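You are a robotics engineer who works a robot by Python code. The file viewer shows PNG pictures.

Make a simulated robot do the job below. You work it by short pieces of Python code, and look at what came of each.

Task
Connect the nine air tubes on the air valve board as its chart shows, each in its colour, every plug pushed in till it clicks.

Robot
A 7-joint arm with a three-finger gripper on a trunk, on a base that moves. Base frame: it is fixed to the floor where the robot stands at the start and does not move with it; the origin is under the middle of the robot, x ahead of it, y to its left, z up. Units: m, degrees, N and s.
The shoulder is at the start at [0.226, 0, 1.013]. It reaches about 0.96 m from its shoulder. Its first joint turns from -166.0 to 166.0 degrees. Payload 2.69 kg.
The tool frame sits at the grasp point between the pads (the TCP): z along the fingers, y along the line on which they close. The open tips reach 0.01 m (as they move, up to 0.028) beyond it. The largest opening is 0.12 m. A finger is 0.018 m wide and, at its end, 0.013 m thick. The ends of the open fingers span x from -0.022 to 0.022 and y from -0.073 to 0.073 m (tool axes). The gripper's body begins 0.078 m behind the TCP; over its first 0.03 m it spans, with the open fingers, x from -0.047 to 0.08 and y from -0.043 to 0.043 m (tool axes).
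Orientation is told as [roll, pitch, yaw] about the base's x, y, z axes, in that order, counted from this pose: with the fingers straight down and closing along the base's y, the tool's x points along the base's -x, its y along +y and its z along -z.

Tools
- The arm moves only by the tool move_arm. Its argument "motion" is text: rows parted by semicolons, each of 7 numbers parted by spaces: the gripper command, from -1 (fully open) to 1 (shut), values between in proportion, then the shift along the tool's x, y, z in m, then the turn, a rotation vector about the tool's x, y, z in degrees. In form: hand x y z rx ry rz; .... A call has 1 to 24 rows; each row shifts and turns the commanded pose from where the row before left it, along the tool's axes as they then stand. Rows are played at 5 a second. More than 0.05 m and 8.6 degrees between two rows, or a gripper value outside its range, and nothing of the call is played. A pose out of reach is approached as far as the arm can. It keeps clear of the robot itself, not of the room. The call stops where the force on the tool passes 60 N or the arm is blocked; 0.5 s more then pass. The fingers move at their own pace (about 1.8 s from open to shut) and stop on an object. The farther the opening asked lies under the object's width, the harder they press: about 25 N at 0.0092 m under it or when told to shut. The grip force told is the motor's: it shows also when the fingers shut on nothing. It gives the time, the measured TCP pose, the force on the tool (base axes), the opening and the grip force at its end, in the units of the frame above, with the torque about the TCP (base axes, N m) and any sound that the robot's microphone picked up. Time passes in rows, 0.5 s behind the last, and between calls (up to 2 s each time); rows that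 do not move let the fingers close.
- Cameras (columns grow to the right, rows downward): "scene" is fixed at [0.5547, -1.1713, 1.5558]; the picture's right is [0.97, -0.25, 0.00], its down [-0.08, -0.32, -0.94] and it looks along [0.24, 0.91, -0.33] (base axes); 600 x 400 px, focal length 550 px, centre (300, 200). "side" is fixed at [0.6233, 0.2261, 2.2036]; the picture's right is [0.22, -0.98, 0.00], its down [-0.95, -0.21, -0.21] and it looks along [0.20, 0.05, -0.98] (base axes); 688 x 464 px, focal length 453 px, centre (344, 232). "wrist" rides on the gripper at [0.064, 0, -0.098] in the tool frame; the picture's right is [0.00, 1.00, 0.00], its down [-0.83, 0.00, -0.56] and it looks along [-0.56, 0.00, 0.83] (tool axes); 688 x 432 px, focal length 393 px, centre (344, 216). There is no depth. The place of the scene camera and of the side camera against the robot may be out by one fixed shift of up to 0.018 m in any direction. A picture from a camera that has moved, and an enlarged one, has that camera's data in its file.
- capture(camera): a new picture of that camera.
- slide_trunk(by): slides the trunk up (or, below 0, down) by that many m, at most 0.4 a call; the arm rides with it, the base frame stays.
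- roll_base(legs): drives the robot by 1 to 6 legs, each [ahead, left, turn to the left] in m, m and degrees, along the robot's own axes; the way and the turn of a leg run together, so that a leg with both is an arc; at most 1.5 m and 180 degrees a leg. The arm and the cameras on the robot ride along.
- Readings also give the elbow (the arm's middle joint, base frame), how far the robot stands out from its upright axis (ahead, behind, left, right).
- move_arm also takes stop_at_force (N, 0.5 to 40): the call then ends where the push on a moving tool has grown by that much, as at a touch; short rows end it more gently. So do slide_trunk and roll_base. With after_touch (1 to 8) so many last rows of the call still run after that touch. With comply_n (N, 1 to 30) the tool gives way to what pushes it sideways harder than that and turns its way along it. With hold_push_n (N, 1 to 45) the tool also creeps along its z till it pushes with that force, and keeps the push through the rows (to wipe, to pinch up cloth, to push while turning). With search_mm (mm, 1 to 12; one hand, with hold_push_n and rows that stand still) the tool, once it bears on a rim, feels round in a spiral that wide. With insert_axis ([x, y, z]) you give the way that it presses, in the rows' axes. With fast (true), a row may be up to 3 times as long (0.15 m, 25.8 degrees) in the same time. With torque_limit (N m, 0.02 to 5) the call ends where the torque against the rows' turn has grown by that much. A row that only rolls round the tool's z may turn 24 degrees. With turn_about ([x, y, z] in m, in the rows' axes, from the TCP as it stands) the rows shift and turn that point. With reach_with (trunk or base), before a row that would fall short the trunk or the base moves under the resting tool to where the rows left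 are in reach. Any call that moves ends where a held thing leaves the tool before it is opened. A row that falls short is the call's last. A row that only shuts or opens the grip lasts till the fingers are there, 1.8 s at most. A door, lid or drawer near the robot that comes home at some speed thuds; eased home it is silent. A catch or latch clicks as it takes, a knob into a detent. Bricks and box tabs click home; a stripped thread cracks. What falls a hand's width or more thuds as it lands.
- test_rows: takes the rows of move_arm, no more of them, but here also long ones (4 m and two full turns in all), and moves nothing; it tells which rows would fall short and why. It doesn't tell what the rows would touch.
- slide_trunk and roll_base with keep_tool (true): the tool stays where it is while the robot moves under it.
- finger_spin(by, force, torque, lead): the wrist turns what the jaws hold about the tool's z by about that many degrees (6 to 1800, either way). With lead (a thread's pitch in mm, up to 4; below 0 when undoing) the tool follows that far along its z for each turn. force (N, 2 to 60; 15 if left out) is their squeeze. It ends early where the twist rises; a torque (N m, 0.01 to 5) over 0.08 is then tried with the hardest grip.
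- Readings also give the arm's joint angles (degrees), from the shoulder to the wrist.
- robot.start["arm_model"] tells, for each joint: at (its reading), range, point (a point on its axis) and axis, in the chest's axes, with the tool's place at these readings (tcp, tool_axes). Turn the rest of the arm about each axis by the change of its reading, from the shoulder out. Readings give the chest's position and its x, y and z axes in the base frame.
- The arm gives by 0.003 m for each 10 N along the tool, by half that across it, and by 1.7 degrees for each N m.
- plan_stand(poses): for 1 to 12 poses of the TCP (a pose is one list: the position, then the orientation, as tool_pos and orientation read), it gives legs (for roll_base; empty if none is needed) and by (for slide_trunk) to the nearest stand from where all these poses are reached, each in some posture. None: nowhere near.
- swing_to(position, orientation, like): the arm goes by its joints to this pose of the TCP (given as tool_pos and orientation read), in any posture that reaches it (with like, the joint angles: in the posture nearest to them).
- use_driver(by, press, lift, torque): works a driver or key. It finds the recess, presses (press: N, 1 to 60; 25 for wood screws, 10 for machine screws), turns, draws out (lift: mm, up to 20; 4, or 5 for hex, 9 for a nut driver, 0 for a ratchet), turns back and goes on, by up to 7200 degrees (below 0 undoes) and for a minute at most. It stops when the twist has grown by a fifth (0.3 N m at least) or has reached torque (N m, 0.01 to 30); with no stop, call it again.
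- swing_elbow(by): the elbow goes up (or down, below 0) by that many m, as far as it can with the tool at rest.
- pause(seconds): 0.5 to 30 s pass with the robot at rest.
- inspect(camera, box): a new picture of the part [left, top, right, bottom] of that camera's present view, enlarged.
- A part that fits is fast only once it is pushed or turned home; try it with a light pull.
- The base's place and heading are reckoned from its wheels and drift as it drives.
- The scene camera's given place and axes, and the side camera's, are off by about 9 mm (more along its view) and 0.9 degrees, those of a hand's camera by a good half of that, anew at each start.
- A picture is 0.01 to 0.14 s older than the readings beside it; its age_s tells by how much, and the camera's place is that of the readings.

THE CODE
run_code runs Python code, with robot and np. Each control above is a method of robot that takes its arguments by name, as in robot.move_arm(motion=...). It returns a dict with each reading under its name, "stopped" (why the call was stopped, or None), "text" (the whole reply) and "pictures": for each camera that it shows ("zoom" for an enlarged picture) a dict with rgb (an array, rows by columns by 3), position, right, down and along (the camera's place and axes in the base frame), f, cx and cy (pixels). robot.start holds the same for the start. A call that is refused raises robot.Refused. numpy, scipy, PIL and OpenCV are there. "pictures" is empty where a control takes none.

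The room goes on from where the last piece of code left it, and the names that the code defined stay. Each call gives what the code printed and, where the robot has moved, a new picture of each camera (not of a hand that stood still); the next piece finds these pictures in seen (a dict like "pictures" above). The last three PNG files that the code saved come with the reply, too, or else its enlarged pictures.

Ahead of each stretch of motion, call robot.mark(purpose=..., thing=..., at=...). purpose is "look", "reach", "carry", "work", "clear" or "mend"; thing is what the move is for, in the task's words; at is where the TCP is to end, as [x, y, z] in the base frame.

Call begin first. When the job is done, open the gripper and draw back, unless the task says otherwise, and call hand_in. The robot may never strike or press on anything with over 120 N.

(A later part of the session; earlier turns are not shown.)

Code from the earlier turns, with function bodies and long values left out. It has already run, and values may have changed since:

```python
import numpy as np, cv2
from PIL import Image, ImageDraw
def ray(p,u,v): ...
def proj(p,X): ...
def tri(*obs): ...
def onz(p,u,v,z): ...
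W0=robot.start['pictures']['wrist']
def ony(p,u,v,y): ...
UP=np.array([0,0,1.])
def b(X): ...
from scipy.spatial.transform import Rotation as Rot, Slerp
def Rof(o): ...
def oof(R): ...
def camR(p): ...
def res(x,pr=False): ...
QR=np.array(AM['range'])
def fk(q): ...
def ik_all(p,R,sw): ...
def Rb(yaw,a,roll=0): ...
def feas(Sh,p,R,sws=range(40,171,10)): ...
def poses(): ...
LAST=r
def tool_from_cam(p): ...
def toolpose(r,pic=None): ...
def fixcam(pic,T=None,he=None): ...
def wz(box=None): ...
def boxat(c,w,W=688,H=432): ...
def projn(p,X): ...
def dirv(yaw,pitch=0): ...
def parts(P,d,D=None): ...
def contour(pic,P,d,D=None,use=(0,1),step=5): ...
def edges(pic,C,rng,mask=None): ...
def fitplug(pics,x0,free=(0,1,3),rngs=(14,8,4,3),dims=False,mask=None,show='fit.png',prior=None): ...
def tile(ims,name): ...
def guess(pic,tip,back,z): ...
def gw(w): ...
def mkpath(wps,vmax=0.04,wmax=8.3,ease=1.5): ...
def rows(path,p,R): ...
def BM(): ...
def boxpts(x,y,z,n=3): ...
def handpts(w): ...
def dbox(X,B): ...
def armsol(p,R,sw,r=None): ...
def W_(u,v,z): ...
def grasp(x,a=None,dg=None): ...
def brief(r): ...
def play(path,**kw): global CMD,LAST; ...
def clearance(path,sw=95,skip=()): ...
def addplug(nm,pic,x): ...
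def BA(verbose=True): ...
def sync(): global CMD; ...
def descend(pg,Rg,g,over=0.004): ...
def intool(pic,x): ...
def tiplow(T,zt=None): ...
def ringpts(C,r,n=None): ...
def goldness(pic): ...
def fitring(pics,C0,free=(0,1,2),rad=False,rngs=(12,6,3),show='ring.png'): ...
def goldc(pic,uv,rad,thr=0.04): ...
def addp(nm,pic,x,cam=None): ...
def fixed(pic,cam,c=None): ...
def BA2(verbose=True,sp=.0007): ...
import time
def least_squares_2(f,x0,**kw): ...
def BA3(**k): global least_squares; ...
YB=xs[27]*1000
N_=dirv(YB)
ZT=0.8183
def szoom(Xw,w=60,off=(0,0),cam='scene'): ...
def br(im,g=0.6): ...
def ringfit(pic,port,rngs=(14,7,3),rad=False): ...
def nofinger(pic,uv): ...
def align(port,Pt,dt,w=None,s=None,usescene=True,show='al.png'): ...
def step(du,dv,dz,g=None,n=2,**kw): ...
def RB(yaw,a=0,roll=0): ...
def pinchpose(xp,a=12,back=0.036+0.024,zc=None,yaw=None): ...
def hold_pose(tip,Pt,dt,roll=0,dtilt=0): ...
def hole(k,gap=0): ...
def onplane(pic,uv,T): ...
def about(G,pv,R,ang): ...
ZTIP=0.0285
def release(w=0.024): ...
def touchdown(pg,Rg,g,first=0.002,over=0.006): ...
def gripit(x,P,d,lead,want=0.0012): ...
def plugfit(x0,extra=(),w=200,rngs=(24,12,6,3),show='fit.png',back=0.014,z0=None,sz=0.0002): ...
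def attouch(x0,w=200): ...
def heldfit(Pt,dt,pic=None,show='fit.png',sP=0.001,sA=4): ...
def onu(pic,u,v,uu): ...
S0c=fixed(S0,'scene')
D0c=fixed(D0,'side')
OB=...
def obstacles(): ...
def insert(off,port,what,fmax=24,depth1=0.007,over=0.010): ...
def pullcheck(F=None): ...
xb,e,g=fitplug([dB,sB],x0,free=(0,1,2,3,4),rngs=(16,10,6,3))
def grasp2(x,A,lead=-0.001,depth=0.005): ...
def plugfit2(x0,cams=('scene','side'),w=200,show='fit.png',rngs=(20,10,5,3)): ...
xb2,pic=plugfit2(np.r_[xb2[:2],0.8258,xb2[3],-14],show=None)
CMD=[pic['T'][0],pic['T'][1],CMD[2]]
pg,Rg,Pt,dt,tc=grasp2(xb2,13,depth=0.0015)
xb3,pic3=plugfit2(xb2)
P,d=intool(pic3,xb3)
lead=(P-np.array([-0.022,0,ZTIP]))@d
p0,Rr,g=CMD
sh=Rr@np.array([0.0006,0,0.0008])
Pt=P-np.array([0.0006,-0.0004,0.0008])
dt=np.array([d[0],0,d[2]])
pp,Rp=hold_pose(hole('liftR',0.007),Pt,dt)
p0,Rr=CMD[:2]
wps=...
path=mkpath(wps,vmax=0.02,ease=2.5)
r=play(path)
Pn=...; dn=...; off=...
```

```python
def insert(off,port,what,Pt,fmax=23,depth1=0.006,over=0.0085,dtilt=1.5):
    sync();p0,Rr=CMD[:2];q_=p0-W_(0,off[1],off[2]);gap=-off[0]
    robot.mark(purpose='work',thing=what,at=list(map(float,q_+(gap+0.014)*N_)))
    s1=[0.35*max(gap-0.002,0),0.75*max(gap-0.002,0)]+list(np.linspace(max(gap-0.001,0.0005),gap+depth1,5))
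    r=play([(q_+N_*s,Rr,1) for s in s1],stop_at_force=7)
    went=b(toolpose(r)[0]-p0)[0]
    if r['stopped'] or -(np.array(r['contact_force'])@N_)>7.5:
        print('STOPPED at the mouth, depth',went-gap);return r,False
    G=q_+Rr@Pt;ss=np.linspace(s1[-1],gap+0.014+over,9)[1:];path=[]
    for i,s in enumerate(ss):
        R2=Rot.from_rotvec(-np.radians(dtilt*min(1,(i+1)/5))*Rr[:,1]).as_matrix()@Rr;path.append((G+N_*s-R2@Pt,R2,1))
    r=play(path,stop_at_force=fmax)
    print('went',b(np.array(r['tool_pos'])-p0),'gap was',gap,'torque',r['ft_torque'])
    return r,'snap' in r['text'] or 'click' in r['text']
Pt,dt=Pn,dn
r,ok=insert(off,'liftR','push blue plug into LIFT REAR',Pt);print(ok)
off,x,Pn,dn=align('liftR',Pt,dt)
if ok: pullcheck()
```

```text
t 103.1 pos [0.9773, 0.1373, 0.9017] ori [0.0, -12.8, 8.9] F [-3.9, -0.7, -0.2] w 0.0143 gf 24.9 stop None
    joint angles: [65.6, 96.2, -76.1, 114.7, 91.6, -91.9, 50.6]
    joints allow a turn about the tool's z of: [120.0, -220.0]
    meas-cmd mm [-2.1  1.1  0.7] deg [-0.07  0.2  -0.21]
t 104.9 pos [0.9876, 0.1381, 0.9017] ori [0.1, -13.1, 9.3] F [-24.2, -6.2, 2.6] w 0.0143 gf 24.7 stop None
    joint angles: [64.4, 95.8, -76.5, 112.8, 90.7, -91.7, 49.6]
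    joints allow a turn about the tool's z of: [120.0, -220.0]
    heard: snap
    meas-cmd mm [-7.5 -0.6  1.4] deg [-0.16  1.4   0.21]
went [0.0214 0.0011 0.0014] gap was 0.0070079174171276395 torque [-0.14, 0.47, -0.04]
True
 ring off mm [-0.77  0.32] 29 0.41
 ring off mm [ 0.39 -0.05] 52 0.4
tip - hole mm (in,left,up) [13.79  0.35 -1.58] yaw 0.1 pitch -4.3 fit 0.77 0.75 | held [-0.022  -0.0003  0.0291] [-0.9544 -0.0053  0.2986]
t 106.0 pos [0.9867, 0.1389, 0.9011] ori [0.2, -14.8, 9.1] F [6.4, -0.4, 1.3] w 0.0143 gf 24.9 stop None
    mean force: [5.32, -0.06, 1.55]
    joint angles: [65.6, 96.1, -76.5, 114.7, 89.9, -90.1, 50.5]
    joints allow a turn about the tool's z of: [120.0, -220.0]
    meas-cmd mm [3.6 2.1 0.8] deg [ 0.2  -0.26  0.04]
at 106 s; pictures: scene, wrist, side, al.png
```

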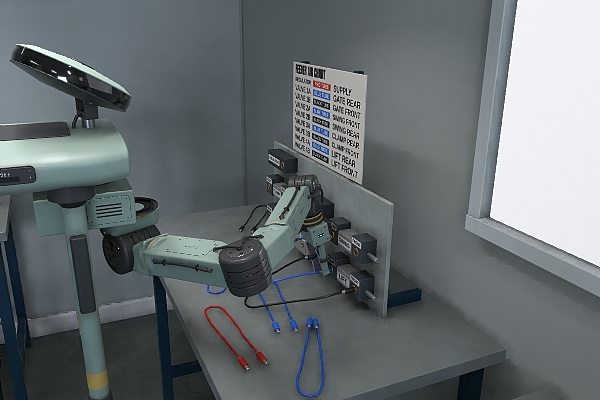

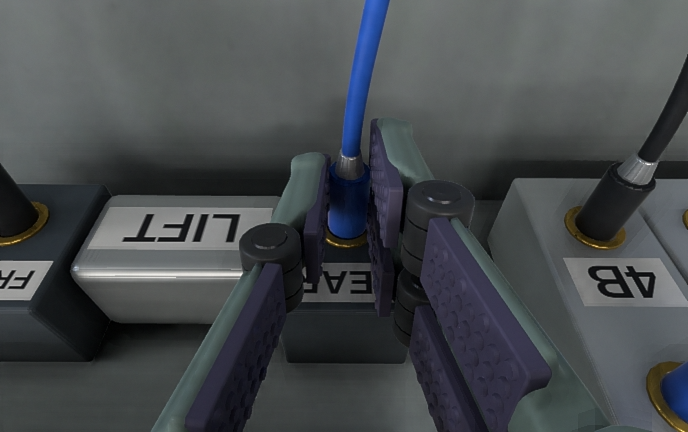

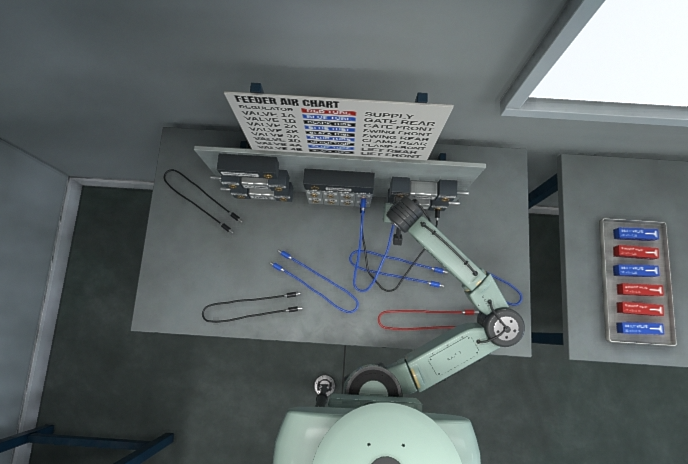

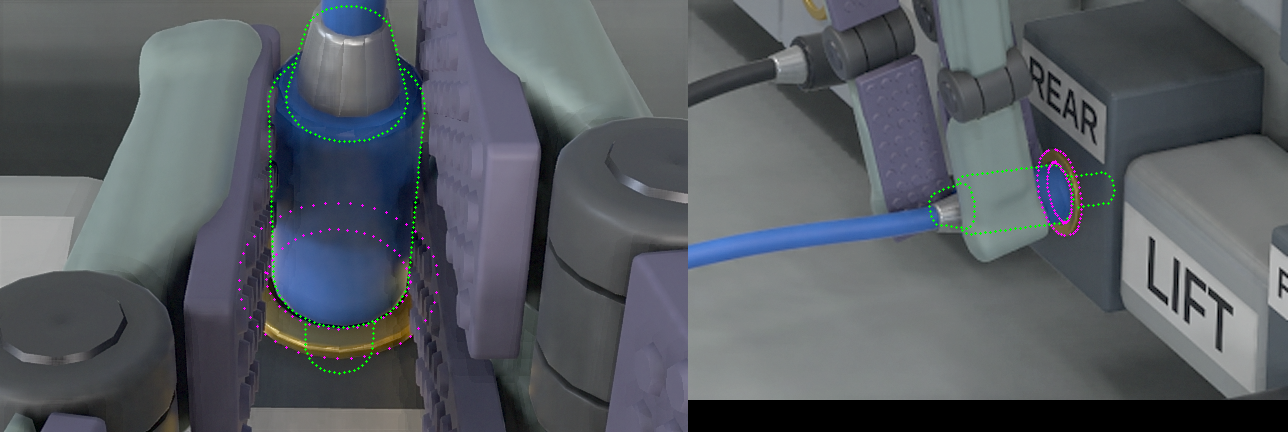

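```python
for n,a,c in [('win outer BL front',(466,222),(503,112)),('win outer BL',(470,232),(508,119)),('win inner BL',(489,218),(527,100))]:
    Xx,e=tri((S0c,*a),(D0c,*c));print(n,b(Xx),e)
print('pole',proj(S0c,np.array([0.2732,0.0725,0.6])),proj(S0c,np.array([0.2732,0.0725,0.9])))
W0c=fixcam(W0,toolpose(robot.start,W0))
print('legs at floor',b(onz(W0c,374,93,0)),b(onz(W0c,296,105,0)),'table corner',b(onz(W0c,367,296,ZT)))
a1=robot.inspect(camera='scene',box=[400,150,600,400]);a2=robot.inspect(camera='side',box=[420,60,600,200]);a3=robot.inspect(camera='scene',box=[0,30,200,400])
```

```text
win outer BL front [ 1.2527 -0.2804  1.078 ] [0.001, 0.001]
win outer BL [ 1.2454 -0.3021  1.0594] [0.0039, 0.0039]
win inner BL [ 1.2751 -0.3337  1.1047] [0.0012, 0.0012]
pole [ 57.8974 414.4376] [ 40.7197 309.1765]
legs at floor [ 0.6448 -0.3955  0.    ] [ 0.646 -0.617  0.   ] table corner [ 0.5983 -0.4463  0.8183]
at 106 s; pictures: 295_zoom.png, 296_zoom.png, 297_zoom.png
```

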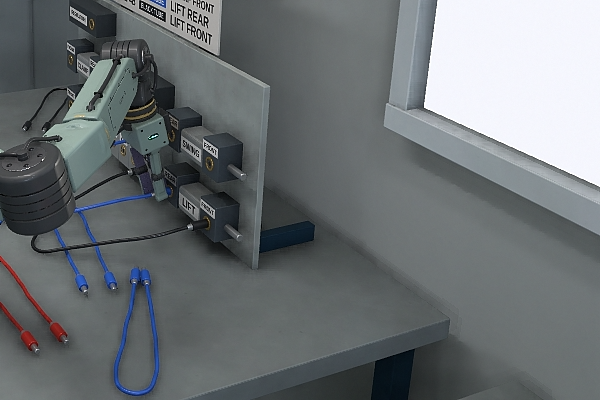

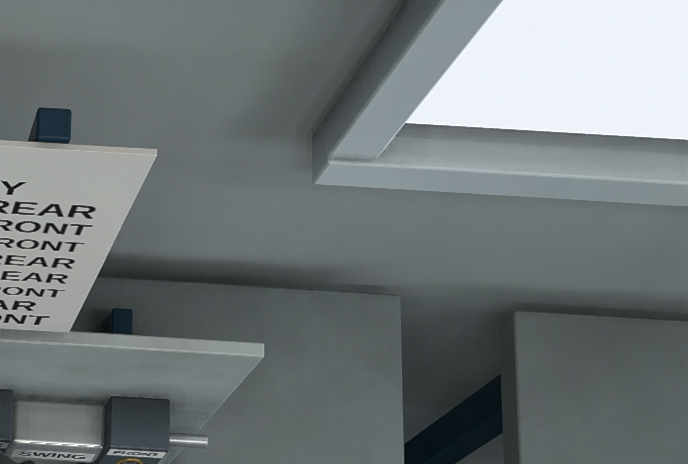

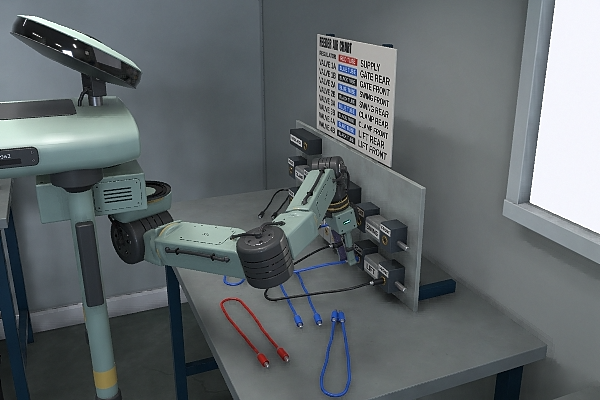

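```python
OB['wall']=([1.28,-2,0],[3,2,3]);OB['window']=([1.245,-2,1.045],[1.3,-0.275,2.2])
from scipy.optimize import differential_evolution
HP=handpts(0.022);HPa=np.vstack([v for k,v in HP.items() if k!='fing']);HPf=HP['fing']
KEYS=['board','chart','postR','wall','window','footR','cylRhi','rodRhi','valve'];LO=np.array([OB[k][0] for k in KEYS]);HI=np.array([OB[k][1] for k in KEYS])
def dall(X): return np.linalg.norm(np.maximum(np.maximum(LO[None]-X[:,None],X[:,None]-HI[None]),0),axis=2)
def config(Sh,h,p,R,sw):
    A=Rot.from_euler('z',h,degrees=True).as_matrix();C=Sh-A@[0.1,0,0]
    for q,E,W in ik_all(A.T@(p-C),A.T@R,sw):
        if q[1]>0 and q[5]<0: return q,C+A@E,C+A@W
def clear1(p,R,E,W):
    d1=dall(p+HPa@R.T).min();d0=dall(p+HPf@R.T).min()+0.012
    f=(E-W)/np.linalg.norm(E-W);ax=np.cross(f,R[:,2]);ax/=np.linalg.norm(ax)
    d2=dall(W+(E-W)*np.linspace(.05,1,20)[:,None]).min()-0.043;d3=dall(W+ax*np.linspace(-.016,.016,3)[:,None]).min()-0.044
    return np.array([d0,d1,d2,d3])
CB=np.array([1.148,-0.095]);RBEND=0.023
def decode(x,sgn):
    pu,pv_,h,sw,a,roll,phi=x
    G=np.r_[CB+RBEND*np.array([np.cos(np.radians(phi)),np.sin(np.radians(phi))]),ZT+0.003]
    R=Rb(phi+90*sgn,a,roll);p=G-0.027*R[:,2];hv=np.array([np.cos(np.radians(h)),np.sin(np.radians(h))])
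    return np.r_[np.array([pu,pv_])+0.105*hv,1.013],h,p,R,sw,np.array([pu,pv_])-0.12*hv
def cost(x,sgn):
    Sh,h,p,R,sw,O=decode(x,sgn);c=config(Sh,h,p,R,sw)
    if c is None: return 1+np.linalg.norm(p-Sh)
    q,E,W=c;m=min((q-QR[:,0]).min(),(QR[:,1]-q).min(),q[3]-25)
    gapm=0.013*abs(np.sin(np.radians(x[4])))+0.013*abs(np.sin(np.radians(x[5])))
    return -clear1(p,R,E,W).min()+max(0,5-m)*0.01+5*max(0,0.34-np.linalg.norm(O-[0.645,-0.395]))+30*max(0,gapm-0.0026)
for sgn in (1,-1):
    s=differential_evolution(cost,[(0.40,0.545),(-0.45,0.1),(-70,20),(60,130),(-15,15),(-10,10),(-150,0)],args=(sgn,),seed=1,maxiter=45,popsize=10,polish=False)
    Sh,h,p,R,sw,O=decode(s.x,sgn);c=config(Sh,h,p,R,sw);print(sgn,s.fun,s.x.round(3),'Sh',Sh,'O',O)
    if c: print('  q',c[0].round(0),'E',c[1],'W',c[2],clear1(p,R,c[1],c[2]))
```

```text
1 0.007297461793963962 [  0.543  -0.186 -33.404  84.968  -1.513   9.9   -53.459] Sh [ 0.631  -0.2437  1.013 ] O [ 0.4431 -0.1198]
  q [ -1.  91. -82.  86. 101. -97.  18.] E [ 0.9522 -0.4094  1.0273] W [ 1.1941 -0.1456  1.0797] [ 0.0266  0.0104 -0.0073  0.03  ]
-1 0.01229356856157323 [  0.535  -0.184 -35.639  72.636   0.932  -9.921 -56.21 ] Sh [ 0.6203 -0.2455  1.013 ] O [ 0.4374 -0.1144]
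  q [  -5.   83.  -73.   84.   91. -104. -160.] E [ 0.9464 -0.3989  0.9825] W [ 1.1895 -0.1493  1.0797] [ 0.0181  0.012  -0.0123  0.0347]
at 106 s; pictures: none, as the robot has not moved
```

```python
def clear1(p,R,E,W):
    d1=dall(p+HPa@R.T).min();d0=dall(p+HPf@R.T).min()+0.012
    f=(E-W)/np.linalg.norm(E-W);ax=np.cross(f,R[:,2]);ax/=np.linalg.norm(ax)
    d2=dall(W+(E-W)*np.linspace(.05,1,30)[:,None]).min()-0.037;d3=dall(W+ax*np.linspace(-.016,.016,3)[:,None]).min()-0.044
    return np.array([d0,d1,d2,d3])
def cost2(x,sgn,amax,rmax):
    Sh,h,p,R,sw,O=decode(x,sgn);c=config(Sh,h,p,R,sw)
    if c is None: return 1+np.linalg.norm(p-Sh)
    q,E,W=c;m=min((q-QR[:,0]).min(),(QR[:,1]-q).min(),q[3]-25)
    return -clear1(p,R,E,W).min()+max(0,5-m)*0.01+5*max(0,0.335-np.linalg.norm(O-[0.645,-0.395]))
t0=time.time()
for sgn,amax,rmax in ((1,12,.1),(1,16,.1),(1,20,.1),(1,25,.1),(1,12,5),(1,16,5),(1,.1,15),(1,.1,20)):
    s=differential_evolution(cost2,[(0.48,0.548),(-0.3,-0.1),(-60,0),(70,125),(-amax,amax),(-rmax,rmax),(-150,20)],args=(sgn,amax,rmax),seed=1,maxiter=30,popsize=8,polish=False)
    Sh,h,p,R,sw,O=decode(s.x,sgn);c=config(Sh,h,p,R,sw);print(amax,rmax,round(s.fun,4),s.x.round(3).tolist(),'O',O)
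    if c: print('  q',c[0].round(0),'W',c[2],clear1(p,R,c[1],c[2]))
print(time.time()-t0)
```

```text
12 0.1 0.0065 [0.547, -0.19, -36.02, 81.413, 11.911, 0.072, 15.381] O [ 0.4501 -0.119 ]
  q [ -4.  89. -79.  88.  98. -93. -49.] W [ 1.1849 -0.141   1.0781] [ 0.0463  0.0315 -0.0065  0.0388]
16 0.1 -0.0014 [0.547, -0.186, -28.739, 85.976, -15.71, 0.005, -108.014] O [ 0.4421 -0.1284]
  q [   4.   92.  -83.   84.  106. -102.   73.] W [ 1.2084 -0.1389  1.0739] [0.0232 0.0014 0.0014 0.016 ]
20 0.1 -0.0153 [0.546, -0.195, -37.865, 89.976, 19.968, -0.062, 17.523] O [ 0.4513 -0.1215]
  q [ -4.  94. -86.  85. 110. -83. -57.] W [ 1.1967 -0.1736  1.0679] [0.0409 0.0236 0.0153 0.0281]
25 0.1 -0.0112 [0.525, -0.184, -13.575, 102.746, -23.621, -0.065, -128.744] O [ 0.4087 -0.1556]
  q [ 24. 102. -97.  82. 126. -89.  80.] W [ 1.2158 -0.1785  1.0617] [0.0241 0.0112 0.0124 0.0116]
12 5 0.0 [0.547, -0.192, -41.391, 88.379, -11.918, 4.943, -107.781] O [ 0.4572 -0.1126]
  q [ -9.  94. -84.  86. 106. -95.  73.] W [ 1.1858 -0.1545  1.0771] [0.0217 0.     0.     0.0382]
16 5 -0.0065 [0.545, -0.188, -29.885, 79.761, -15.886, 4.729, -97.307] O [ 0.4407 -0.1284]
  q [   1.   88.  -78.   82.  103. -105.   61.] W [ 1.2137 -0.1476  1.0728] [0.0223 0.0066 0.0065 0.0109]
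0.1 15 -0.0127 [0.548, -0.192, -35.893, 88.179, -0.021, 14.428, -49.255] O [ 0.4503 -0.1212]
  q [ -3.  93. -85.  84. 107. -93.  11.] W [ 1.2058 -0.1619  1.0754] [0.0267 0.0127 0.0128 0.0189]
0.1 20 -0.0126 [0.547, -0.192, -37.506, 90.699, -0.031, 14.553, -52.837] O [ 0.4519 -0.1194]
  q [ -4.  95. -86.  84. 109. -91.  15.] W [ 1.2018 -0.1658  1.0753] [0.025  0.0126 0.0128 0.0229]
36.63342785835266
at 106 s; pictures: none, as the robot has not moved
```

```python
a1=robot.inspect(camera='side',box=[280,340,460,464])['pictures']['zoom'];Image.fromarray(br(a1['rgb'],.55)).save('a.png')
im=br(W0['rgb'][70:300,260:450],.55);Image.fromarray(im).resize((760,920),Image.LANCZOS).save('b.png')
for z in (0,0.05,0.1): print(z,onz(D0c,332,445,z),onz(D0c,397,458,z),Rot.from_euler('z',-9.9,degrees=True).apply(onz(D0c,324,385,z)-[0.2732,0.0725,0]))
for uv in ((367,95),(380,93),(388,273),(420,270),(367,278),(364,282)): print(uv,b(onz(W0c,*uv,0 if uv[1]<100 else 0.74)))
```

```text
0 [0.1119 0.1505 0.    ] [ 0.123  -0.1475  0.    ] [0.1116 0.1558 0.    ]
0.05 [0.1235 0.1521 0.05  ] [ 0.1344 -0.1392  0.05  ] [0.1175 0.1542 0.05  ]
0.1 [0.1352 0.1536 0.1   ] [ 0.1457 -0.1309  0.1   ] [0.1234 0.1525 0.1   ]
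(367, 95) [ 0.6475 -0.4154  0.    ]
(380, 93) [ 0.6473 -0.3791  0.    ]
(388, 273) [ 0.6422 -0.4224  0.74  ]
(420, 270) [ 0.643 -0.384  0.74 ]
(367, 278) [ 0.6466 -0.4484  0.74  ]
(364, 282) [ 0.6526 -0.4528  0.74  ]
at 106 s; pictures: a.png, b.png
```

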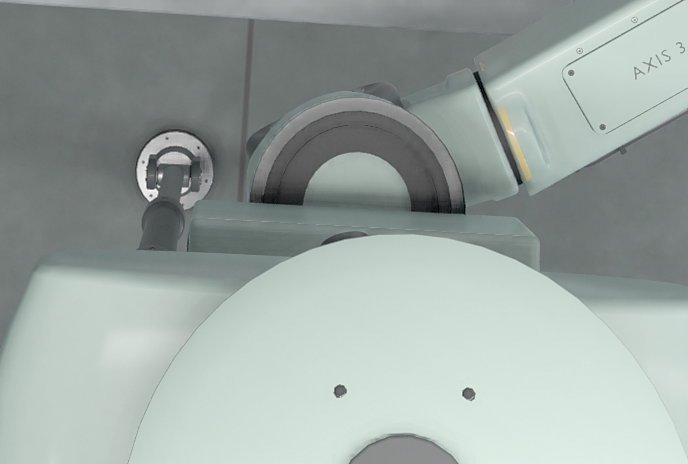

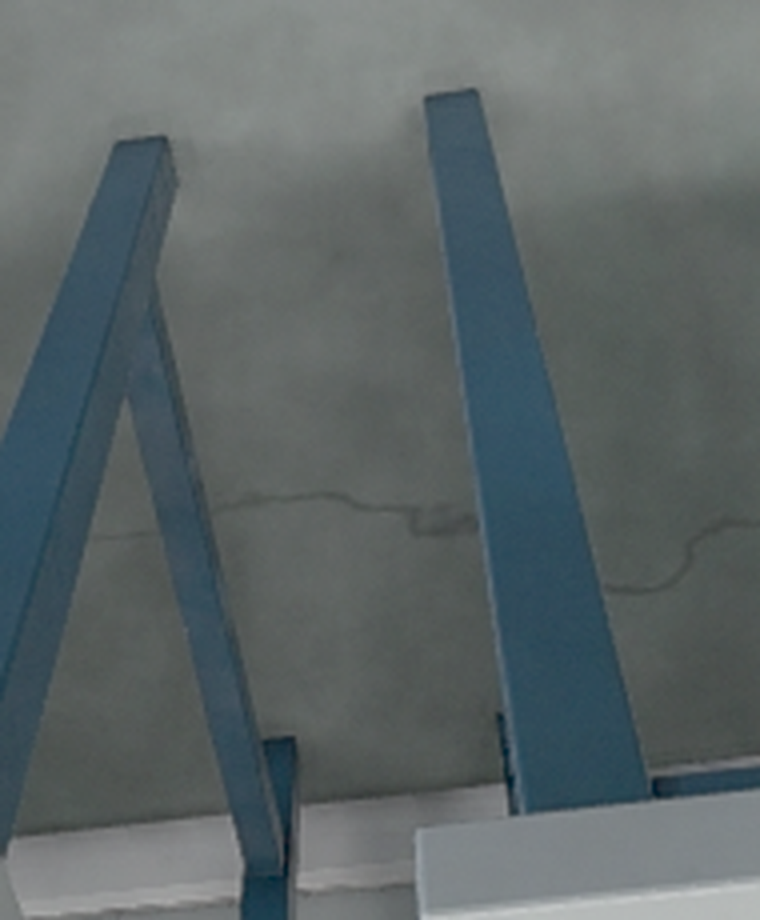

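```python
ODO=[np.eye(3),np.zeros(3)]
def toolpose(r,pic=None):
    p=np.array(r['tool_pos'],float);R=Rof(r['orientation'])
    if pic is not None:
        p2,R2=tool_from_cam(pic);p=(p+p2)/2;R=Rot.from_matrix([R,R2]).mean().as_matrix()
    return ODO[0]@p+ODO[1],ODO[0]@R
def armsol(p,R,sw,r=None):
    r=r or LAST;C=ODO[0]@np.array(r['chest position'])+ODO[1];A=ODO[0]@np.array(r['chest axes']).T
    for q,E,W in ik_all(A.T@(p-C),A.T@R,sw):
        if q[1]>0 and q[5]<0: return q,C+A@E,C+A@W,A@fk(q)[3][5]
def basepose(r=None):
    r=r or LAST;C=ODO[0]@np.array(r['chest position'])+ODO[1];A=ODO[0]@np.array(r['chest axes']).T
    return b(C-A@[0.125,0,0])[:2],np.degrees(np.arctan2(A[1,0],A[0,0]))-YB
def leg(O,h):
    O0,h0=basepose();d=np.array(O)-O0;dh=h-h0;t=np.radians(h0+dh/2);k=np.sinc(dh/2/180)
    return [float((np.cos(t)*d[0]+np.sin(t)*d[1])/k),float((-np.sin(t)*d[0]+np.cos(t)*d[1])/k),float(dh)]
def swivel(r=None):
    r=r or LAST;q=np.array(r['joint angles']);p,R,pts,_=fk(q);S=np.array([0.1,0,0]);W=pts[5];e=(W-S)/np.linalg.norm(W-S);k=pts[3]-S;k-=e*(k@e)
    dn=np.array([0,0,-1.]);dn-=e*(dn@e);dn/=np.linalg.norm(dn);rt=np.cross(e,UP);rt/=np.linalg.norm(rt);return np.degrees(np.arctan2(k@rt,k@dn))
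print(basepose(),leg((0.441,-0.118),-35),swivel())
robot.mark(purpose='clear',thing='blue plug in LIFT REAR',at=list(map(float,W_(0.90,-0.045,0.975))))
release(0.024);p0,Rr,g=CMD
path=mkpath([tuple(CMD),(p0+W_(-0.014,0,0.025),Rr,g),(W_(0.93,-0.03,0.965),RB(10,8),g),(W_(0.90,-0.045,0.975),RB(30,4),gw(.02))],vmax=0.03);clearance(path);r=play(path)
robot.mark(purpose='reach',thing='black tube lying behind the board',at=list(map(float,W_(0.89,-0.54,0.975))))
r=robot.roll_base(legs=[leg((0.441,-0.118),-35)]);LAST=r;print(r['text']);sync();print(basepose(),b(CMD[0]))
```

```text
(array([0.28, 0.03]), np.float64(0.7746261002743999)) [0.2006267783882581, -0.09563735370411107, -35.7746261002744] 87.8831462892502
t 107.0 pos [0.9866, 0.1388, 0.9011] ori [0.2, -14.8, 9.1] F [-0.1, -0.2, -0.2] w 0.0246 gf 0.0 stop None
    mean force: [0.53, -0.47, 0.3]
    joint angles: [65.6, 96.1, -76.5, 114.5, 90.0, -90.2, 50.4]
    joints allow a turn about the tool's z of: [120.0, -220.0]
    meas-cmd mm [0.4 0.3 0.8] deg [ 0.03 -0.04 -0.03]
clear {'fing': (0.005, 'cylRlo', 0), 'link': (0.025, 'cylRhi', 0), 'body': (0.027, 'cylRhi', 0), 'box': (0.008, 'cylRhi', 0), 'neck': (0.037, 'cylRhi', 0)}
q min [ 67. 103. -79. 115.  95. -96.  17.] max [ 76. 107. -69. 117. 114. -85.  50.]
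t 108.9 pos [0.8942, 0.0971, 0.9762] ori [0.2, -3.8, 38.9] F [-0.7, -0.2, 0.3] w 0.0204 gf 0.0 stop None
    joint angles: [74.5, 102.3, -65.7, 116.9, 111.6, -101.5, 18.8]
    joints allow a turn about the tool's z of: [80.0, -190.0]
    meas-cmd mm [-1.7 -0.   1.2] deg [ 0.03  0.28 -0.13]
t: 115.3
tool_pos: [0.9734, -0.3466, 0.9766]
orientation: [0.2, -3.9, 6.5]
contact_force: [0.0, -0.2, 0.4]
ft_torque: [-0.01, 0.0, -0.02]
width: 0.0204
gripper_force: 0.1
joint angles: [74.4, 102.4, -65.8, 116.8, 111.6, -101.5, 18.9]
elbow: [0.6358, -0.4657, 1.1028]
trunk travel left (down, up): [-0.59, 0.024]
robot x, y, heading: [0.434, -0.0322, -22.5]
stands out: [0.661, 0.306, 0.306, 0.397]
chest position: [0.5534, -0.0802, 1.0131]
chest axes: [[0.9237, -0.3832, 0.0], [0.3832, 0.9237, 0.0], [0.0, 0.0, 1.0]]
stops so far: 1
stopped in leg 1: the robot was blocked (the scanner: something stands in the base's way); the commanded pose is now the measured one
(array([ 0.4274, -0.1008]), np.float64(-31.579754295810496)) [ 0.9075 -0.4954  0.976 ]
at 115 s; pictures: scene, wrist, side
```

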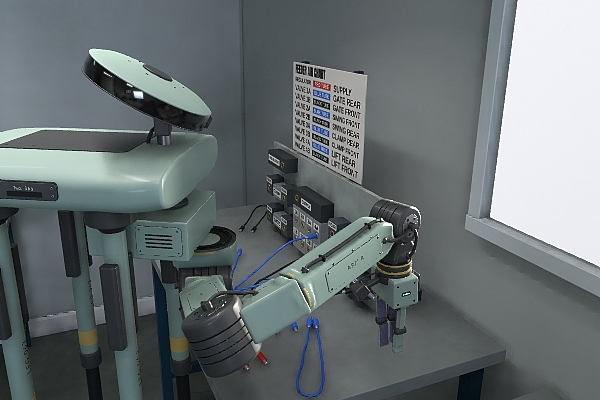

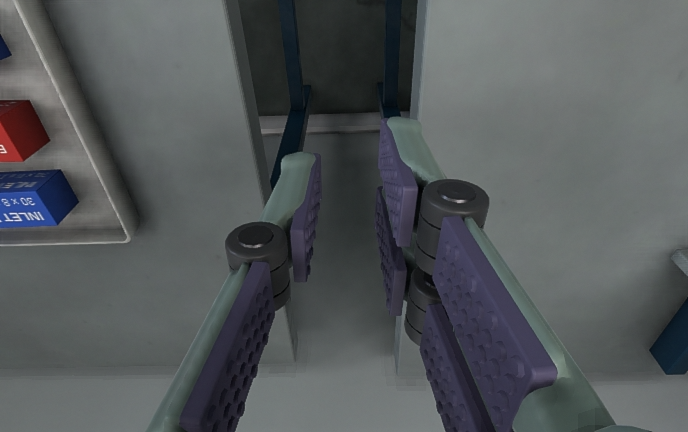

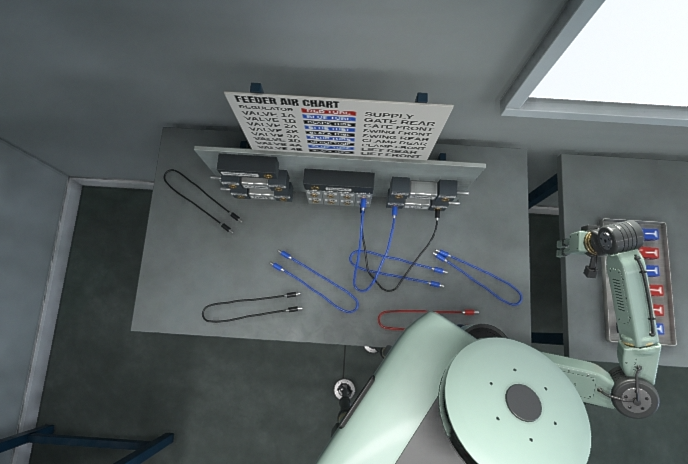

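```python
a1=fixed(robot.inspect(camera='scene',box=[0,190,300,400])['pictures']['zoom'],'scene');a2=fixed(robot.inspect(camera='side',box=[310,300,460,420])['pictures']['zoom'],'side')
Image.fromarray(br(a1['rgb'],.7)).resize((1200,800),Image.LANCZOS).save('a.png');Image.fromarray(br(a2['rgb'],.6)).save('b.png')
def inrobot(X,pose): 
    O,h=pose;return Rot.from_euler('z',-h,degrees=True).apply(b(X)-np.r_[O,0])
old=(np.array([0.28,0.03]),0.8);new=basepose()
for z in (0.6,0.7,0.8,0.9): print(z,'old pole top',inrobot(onz(S0c,80,270,z+.1),old).round(3),'band',inrobot(onz(S0c,97,381,z),old).round(3),'| now FL band',inrobot(onz(S0c,179,345,z),new).round(3),'ML band',inrobot(onz(S0c,88,338,z),new).round(3))
print('feet',inrobot(onz(D0c,372,346,0.03),new),inrobot(onz(D0c,344,389,0.03),new))
```

```text
0.6 old pole top [0.116 0.623 0.7  ] band [0.105 0.097 0.6  ] | now FL band [0.009 0.369 0.6  ] ML band [-0.283  0.368  0.6  ]
0.7 old pole top [0.109 0.402 0.8  ] band [ 0.1   -0.047  0.7  ] | now FL band [0.064 0.224 0.7  ] ML band [-0.197  0.224  0.7  ]
0.8 old pole top [0.102 0.18  0.9  ] band [ 0.095 -0.191  0.8  ] | now FL band [0.12 0.08 0.8 ] ML band [-0.111  0.079  0.8  ]
0.9 old pole top [ 0.095 -0.042  1.   ] band [ 0.09  -0.335  0.9  ] | now FL band [ 0.175 -0.065  0.9  ] ML band [-0.025 -0.065  0.9  ]
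feet [0.0918 0.1445 0.03  ] [-0.1396  0.1411  0.03  ]
at 115 s; pictures: a.png, b.png
```

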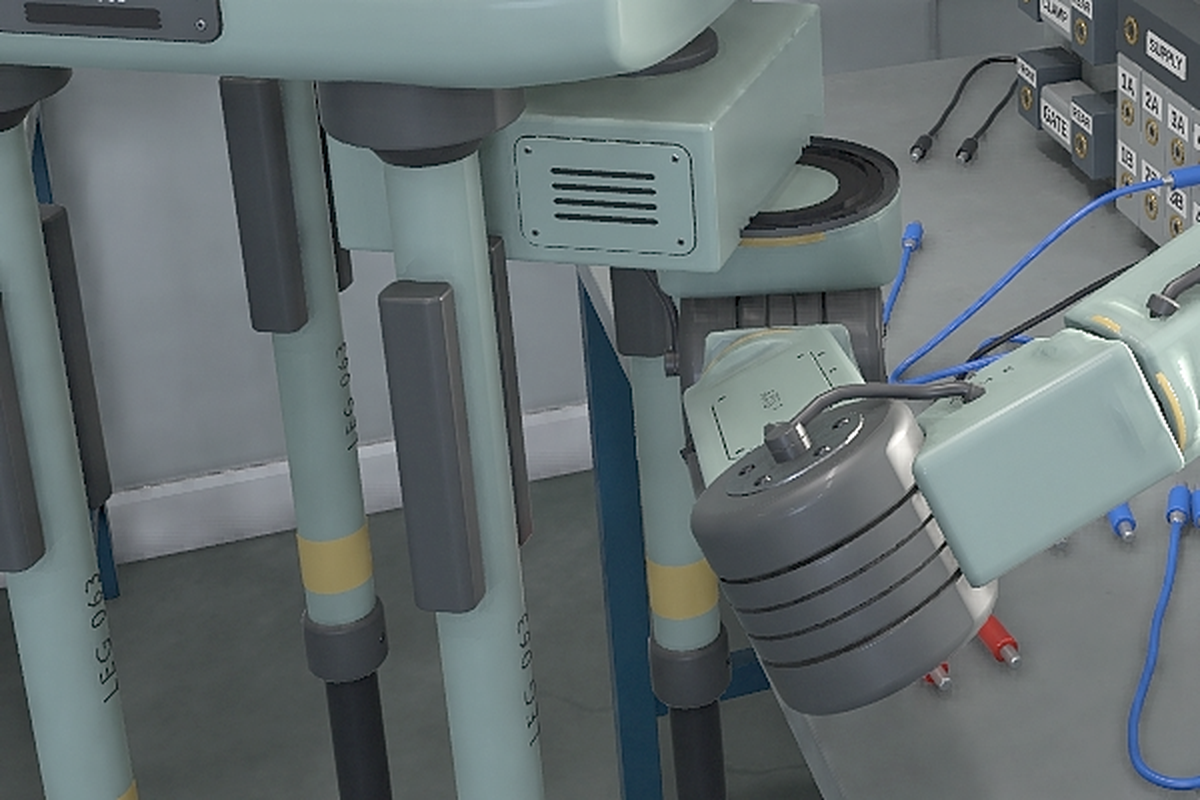

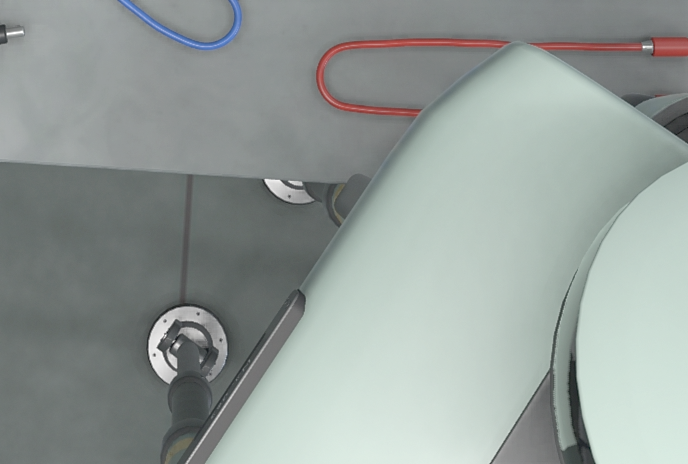

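```python
w=wz();T=w['T']
print('table BR corner',b(onz(w,424,380,ZT)),'edge',b(onz(w,417,120,ZT)),'foot end',b(onz(w,668,374,ZT)),b(onz(w,650,350,ZT+0.03)),'board corner',b(onz(w,674,254,ZT)))
sh_=szoom(T[0]+[0,0,0.03],110);im=br(sh_['rgb']).copy()
for X_ in ([0.009,-0.023,0.0285],[-0.009,-0.023,0.0285],[0.022,0.01,0.0285],[0.026,-0.043,-0.078],[-0.026,-0.043,-0.078]):
    c=proj(sh_,T[0]+T[1]@np.array(X_));cv2.circle(im,(int(c[0]),int(c[1])),2,(255,0,0),-1)
dh_=szoom(T[0]+[0,0,0.03],100,cam='side');im2=br(dh_['rgb']).copy()
for X_ in ([0.022,0.023,0.0285],[-0.022,0.023,0.0285],[0.026,0.043,-0.078],[-0.026,0.043,-0.078],[0.026,0.043,-0.125],[-0.026,0.043,-0.125]):
    c=proj(dh_,T[0]+T[1]@np.array(X_));cv2.circle(im2,(int(c[0]),int(c[1])),2,(255,0,0),-1)
tile([im,im2],'a.png')
O,h=basepose();ShN=np.r_[O+0.225*np.array([np.cos(np.radians(h)),np.sin(np.radians(h))]),1.013];print(ShN)
def dec3(x):
    sw,a,roll,phi=x;G=np.r_[CB+RBEND*np.array([np.cos(np.radians(phi)),np.sin(np.radians(phi))]),ZT+0.003];R=Rb(phi+90,a,roll);return G-0.027*R[:,2],R,sw
def cost3(x):
    p,R,sw=dec3(x);c=config(ShN,h,p,R,sw)
    if c is None: return 1
    q,E,W=c;m=min((q-QR[:,0]).min(),(QR[:,1]-q).min());return -clear1(p,R,E,W).min()+max(0,5-m)*0.01
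for amax,rmax in ((20,.1),(24,.1),(28,.1),(.1,15),(.1,18),(.1,22),(10,12)):
    s=differential_evolution(cost3,[(70,125),(-amax,amax),(-rmax,rmax),(-150,20)],seed=1,maxiter=20,popsize=8,polish=False)
    p,R,sw=dec3(s.x);c=config(ShN,h,p,R,sw);print(amax,rmax,round(s.fun,4),s.x.round(1).tolist(),'q',c[0].round(0),'W',c[2],clear1(p,R,c[1],c[2]))
```

```text
table BR corner [ 1.2738 -0.4152  0.8183] edge [ 0.9459 -0.4491  0.8183] foot end [ 1.2697 -0.1333  0.8183] [ 1.1748 -0.2129  0.8483] board corner [ 1.0774 -0.2162  0.8183]
[ 0.6191 -0.2186  1.013 ]
20 0.1 -0.0045 [83.7, -20.0, 0.0, -126.9] q [   4.   90.  -82.   82.  109. -100.   86.] W [ 1.2057 -0.1673  1.0679] [0.0245 0.0045 0.0048 0.0199]
24 0.1 -0.0113 [102.2, -23.5, -0.1, -128.3] q [  4. 101. -96.  79. 126. -90.  80.] W [ 1.2159 -0.1775  1.062 ] [0.024  0.0113 0.0114 0.0114]
28 0.1 -0.0112 [84.2, -23.6, -0.1, -129.3] q [   4.   90.  -83.   79.  112. -100.   87.] W [ 1.2149 -0.1791  1.0618] [0.0242 0.0112 0.0142 0.0115]
0.1 15 -0.0044 [84.9, 0.0, 15.0, -59.8] q [  6.  91. -82.  85. 105. -93.  18.] W [ 1.1936 -0.1736  1.0748] [0.0222 0.0056 0.0044 0.0317]
0.1 18 -0.0103 [85.7, -0.0, 17.1, -57.4] q [  6.  92. -83.  83. 107. -93.  14.] W [ 1.2019 -0.1792  1.0721] [0.0224 0.0103 0.0103 0.0238]
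0.1 22 -0.0103 [87.7, -0.0, 17.1, -57.3] q [  6.  93. -84.  83. 109. -92.  14.] W [ 1.2021 -0.1791  1.0722] [0.0224 0.0103 0.0103 0.0238]
10 12 -0.002 [75.1, 10.0, 12.0, -23.3] q [  3.  85. -75.  83.  97. -99. -16.] W [ 1.2003 -0.1671  1.0741] [0.0398 0.0113 0.002  0.0249]
at 115 s; pictures: a.png
```

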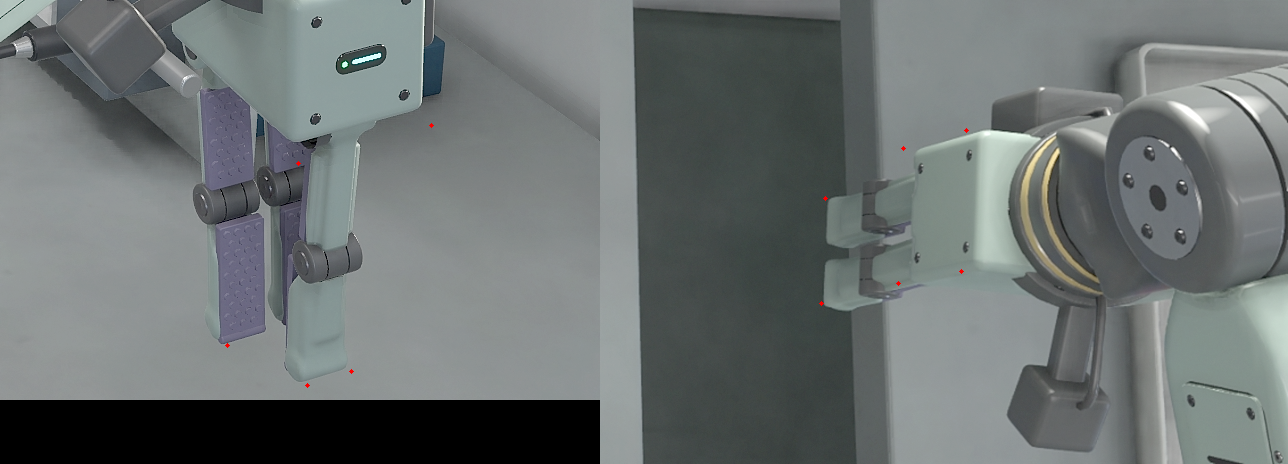

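```python
HPb=handpts(0.02);HPb['body']=boxpts((-.027,.027),(-.036,.036),(-.125,-.078),4)
def handpts(w):
    return {'fing':np.vstack([boxpts((-.022,.022),(w/2,w/2+.013),(-.03,.027)),boxpts((-.009,.009),(-w/2-.013,-w/2),(-.03,.027))]),
     'link':boxpts((-.022,.022),(-max(.034,w/2+.02),max(.034,w/2+.02)),(-.078,-.025)),'body':boxpts((-.027,.027),(-.037,.037),(-.125,-.078),4),
     'box':boxpts((-.047,-.026),(-.018,.018),(-.13,-.083)),'cam':boxpts((.03,.092),(-.018,.018),(-.135,-.09)),'neck':boxpts((-.034,.034),(-.034,.034),(-.2,-.125))}
sync();g=gw(0.02)
pl=W_(1.135,-0.30,0.935)
robot.mark(purpose='reach',thing='black tube lying behind the board',at=list(map(float,W_(1.16,-0.115,0.85))))
path=mkpath([tuple(CMD),(W_(1.04,-0.40,0.96),RB(35,2),g),(pl,RB(70,2),g)],vmax=0.035);clearance(path,sw=swivel());r=play(path);print(swivel())
wl=wz();Image.fromarray(br(wl['rgb'],.6)).resize((1376,864),Image.LANCZOS).save('a.png')
```

```text
clear {}
q min [  26.  100.  -76.   94.  102. -102.  -31.] max [  73.  102.  -66.  117.  111. -101.   18.]
t 117.9 pos [1.1688, -0.1163, 0.9313] ori [0.2, -2.0, 78.8] F [-1.3, -0.2, 0.4] w 0.0204 gf 0.0 stop None
    joint angles: [26.4, 102.3, -78.8, 93.5, 104.4, -98.5, -31.7]
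    joints allow a turn about the tool's z of: [210.0, -140.0]
    stops so far: 1
    meas-cmd mm [ 0.7  1.5 -3.7] deg [ 0.04  0.2  -0.24]
91.50332744199339
at 118 s; pictures: scene, wrist, side, a.png
```

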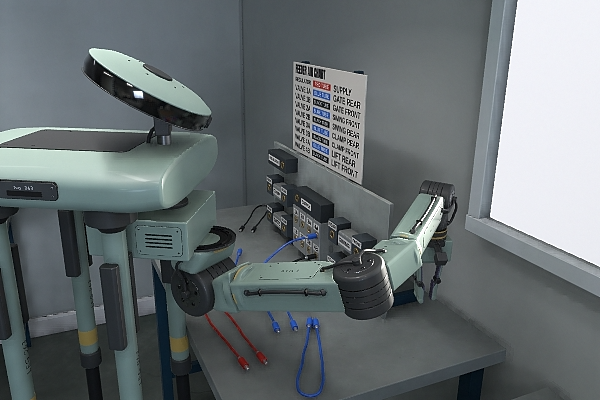

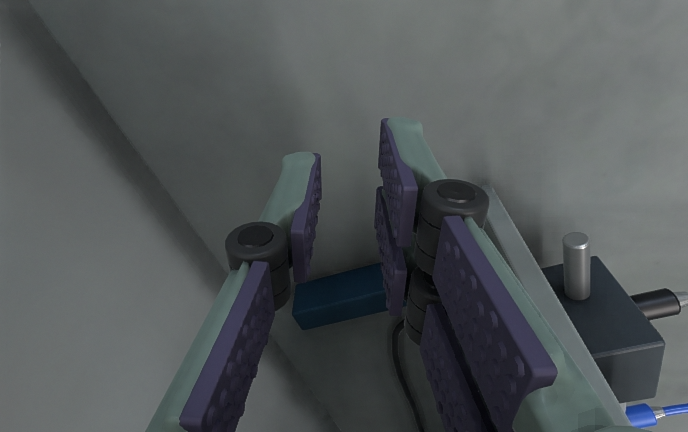

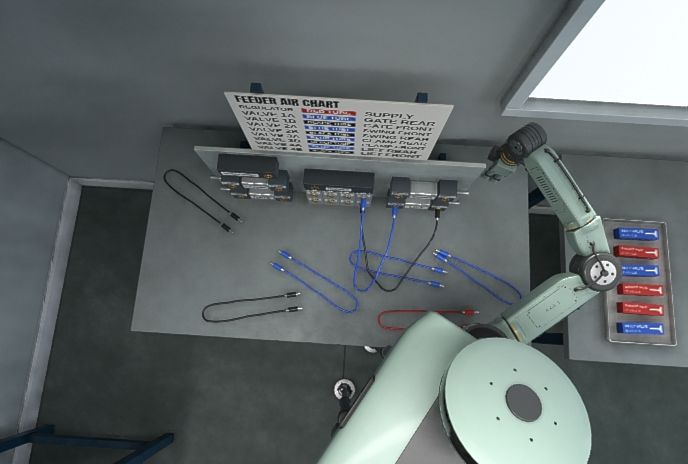

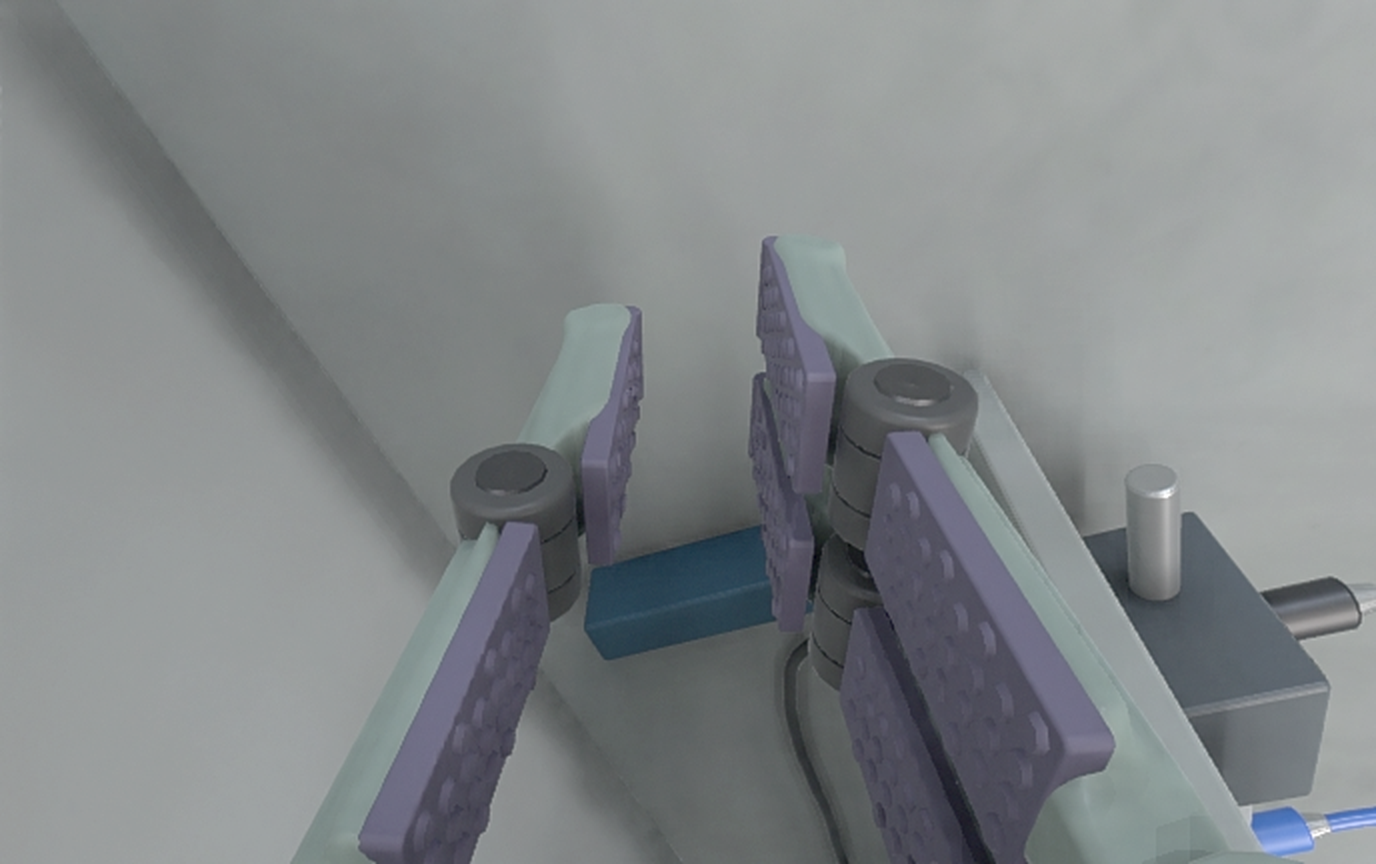

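```python
for uv in ((805,648),(795,665),(791,695),(797,735),(815,780),(830,820),(842,860)): print(uv,b(onz(wl,uv[0]/2,uv[1]/2,ZT+.003)))
print('board corner floor',b(onz(wl,968/2,372/2,ZT)),b(onz(wl,985/2,369/2,ZT)))
print('foot near bottom end',b(onz(wl,592/2,568/2,ZT)),'near bottom',b(onz(wl,760/2,527/2,ZT)),'top end',b(onz(wl,586/2,630/2,0.848)),b(onz(wl,607/2,659/2,0.848)))
print('table back edge',[b(onz(wl,u/2,v/2,ZT)).round(3) for u,v in ((55,0),(300,350),(455,555),(680,860))])
print('rod end',onu(wl,1152/2,482/2,1.0455), 'liftF plug rear',b(onz(wl,1350/2,603/2,0.8783)))
print('sill',[b(onz(wl,u/2,v/2,1.05)).round(3) for u,v in ((0,860),)])
```

```text
(805, 648) [ 1.1545 -0.1103  0.8213]
(795, 665) [ 1.1611 -0.1013  0.8213]
(791, 695) [ 1.1679 -0.0827  0.8213]
(797, 735) [ 1.173  -0.0539  0.8213]
(815, 780) [ 1.1743 -0.0161  0.8213]
(830, 820) [1.1762 0.0213 0.8213]
(842, 860) [1.1797 0.0627 0.8213]
board corner floor [ 1.0741 -0.2169  0.8183] [ 1.069  -0.2163  0.8183]
foot near bottom end [ 1.2185 -0.1776  0.8183] near bottom [ 1.1534 -0.1764  0.8183] top end [ 1.2175 -0.1776  0.848 ] [ 1.2167 -0.161   0.848 ]
table back edge [array([ 1.262, -0.392,  0.818]), array([ 1.265, -0.293,  0.818]), array([ 1.263, -0.201,  0.818]), array([1.263, 0.04 , 0.818])]
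rod end [ 1.0455 -0.2085  0.8742] liftF plug rear [ 0.9964 -0.149   0.8783]
sill [array([ 1.06 , -0.396,  1.05 ])]
at 118 s; pictures: none, as the robot has not moved
```

```python
OB['board']=([1.0665,-0.2195,ZT],[1.079,0.522,1.128]);OB['footR']=([1.078,-0.179,ZT],[1.219,-0.158,0.849])
def cpose(c,yaw,a,w,roll=0):
    R=RB(yaw,a,roll);return W_(*c)-R@np.array([0.022,w/2,ZTIP]),R,gw(w)
def clearance(path,sw=None,skip=(),lim=0.05):
    sw=swivel() if sw is None else sw;O=obstacles();best={};qs=[]
    for i,(p,R,g) in enumerate(path):
        H={k:((p+v@R.T)@BM().T,0) for k,v in handpts(0.06*(1-g)).items() if k not in skip}
        s=armsol(p,R,sw)
        if s:
            q,E,W,ax=s;qs.append(q);H['fore']=((W+(E-W)*np.linspace(.05,1,40)[:,None])@BM().T,0.037);H['j6']=((W+ax*np.linspace(-.016,.016,3)[:,None])@BM().T,0.043)
        else: qs.append(np.full(7,np.nan))
        for k,(X,rad) in H.items():
            for o,B in O.items():
                d=dbox(X,B).min()-rad
                if d<best.get(k,(9,))[0]: best[k]=(round(float(d),3),o,i)
    qs=np.array(qs);print('clear',{k:v for k,v in best.items() if v[0]<lim});print('q min',qs.min(0).round(0),'max',qs.max(0).round(0))
sync()
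A_=cpose((1.151,-0.097,ZT),110,27,0.032);B_=cpose((1.213,-0.132,ZT),95,11,0.014)
for P_ in (A_,B_,cpose((1.151,-0.097,ZT),107,26,0.032),cpose((1.215,-0.135,ZT),95,9,0.014),cpose((1.205,-0.135,ZT),100,12,0.014)):
    print('wrist',b(P_[0]-0.2354*P_[1][:,2]));clearance([P_],lim=0.04)
ent=[tuple(CMD),cpose((1.135,-0.235,ZT+0.06),92,12,0.028),cpose((1.143,-0.16,ZT+0.05),104,21,0.032),cpose((1.150,-0.108,ZT+0.03),109,26,0.032)]
pe=mkpath(ent,vmax=0.02,wmax=6);clearance(pe,lim=0.04);print([b(p-0.2354*R[:,2]).round(3).tolist() for p,R,g in pe])
print(robot.test_rows(motion=';'.join(rows(pe+[A_,B_],*CMD[:2])))['text'])
```

```text
wrist [ 1.2003 -0.1857  1.0634]
clear {'fing': (0.038, 'footR', 0), 'link': (0.036, 'footR', 0), 'fore': (0.014, 'board', 0), 'j6': (0.026, 'wall', 0)}
q min [  7.  95. -88.  83. 119. -81. -66.] max [  7.  95. -88.  83. 119. -81. -66.]
wrist [ 1.2225 -0.16    1.0815]
clear {'fing': (0.019, 'footR', 0), 'link': (0.024, 'wall', 0), 'body': (0.02, 'wall', 0), 'cam': (0.033, 'wall', 0), 'neck': (0.021, 'wall', 0), 'fore': (0.005, 'board', 0), 'j6': (0.003, 'wall', 0)}
q min [  1.  96. -87.  76. 104. -87. -51.] max [  1.  96. -87.  76. 104. -87. -51.]
wrist [ 1.1943 -0.184   1.0651]
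clear {'fing': (0.039, 'footR', 0), 'link': (0.037, 'footR', 0), 'fore': (0.011, 'board', 0), 'j6': (0.032, 'wall', 0)}
q min [  8.  95. -88.  85. 117. -80. -62.] max [  8.  95. -88.  85. 117. -80. -62.]
wrist [ 1.2237 -0.1539  1.0824]
clear {'fing': (0.017, 'footR', 0), 'link': (0.023, 'wall', 0), 'body': (0.019, 'wall', 0), 'cam': (0.032, 'wall', 0), 'neck': (0.02, 'wall', 0), 'fore': (0.002, 'board', 0), 'j6': (0.002, 'wall', 0)}
q min [  0.  96. -87.  76. 102. -88. -51.] max [  0.  96. -87.  76. 102. -88. -51.]
wrist [ 1.2177 -0.1666  1.081 ]
clear {'fing': (0.015, 'footR', 0), 'link': (0.023, 'footR', 0), 'body': (0.025, 'wall', 0), 'cam': (0.033, 'wall', 0), 'neck': (0.024, 'wall', 0), 'fore': (0.008, 'board', 0), 'j6': (0.008, 'wall', 0)}
q min [  3.  96. -87.  78. 105. -87. -56.] max [  3.  96. -87.  78. 105. -87. -56.]
clear {'fing': (0.019, 'footR', 8), 'link': (0.034, 'board', 3), 'body': (0.031, 'board', 3), 'neck': (0.034, 'board', 3), 'fore': (0.017, 'board', 11), 'j6': (0.026, 'window', 8)}
q min [  8.  97. -86.  84. 105. -98. -65.] max [ 26. 102. -79.  94. 120. -84. -33.]
[[1.134, -0.304, 1.164], [1.137, -0.295, 1.158], [1.141, -0.286, 1.151], [1.145, -0.276, 1.146], [1.151, -0.267, 1.14], [1.158, -0.256, 1.136], [1.165, -0.246, 1.131], [1.172, -0.235, 1.126], [1.179, -0.223, 1.12], [1.187, -0.21, 1.11], [1.194, -0.198, 1.099], [1.196, -0.193, 1.095]]
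every row is in reach
at 118 s; pictures: scene, wrist, side
```

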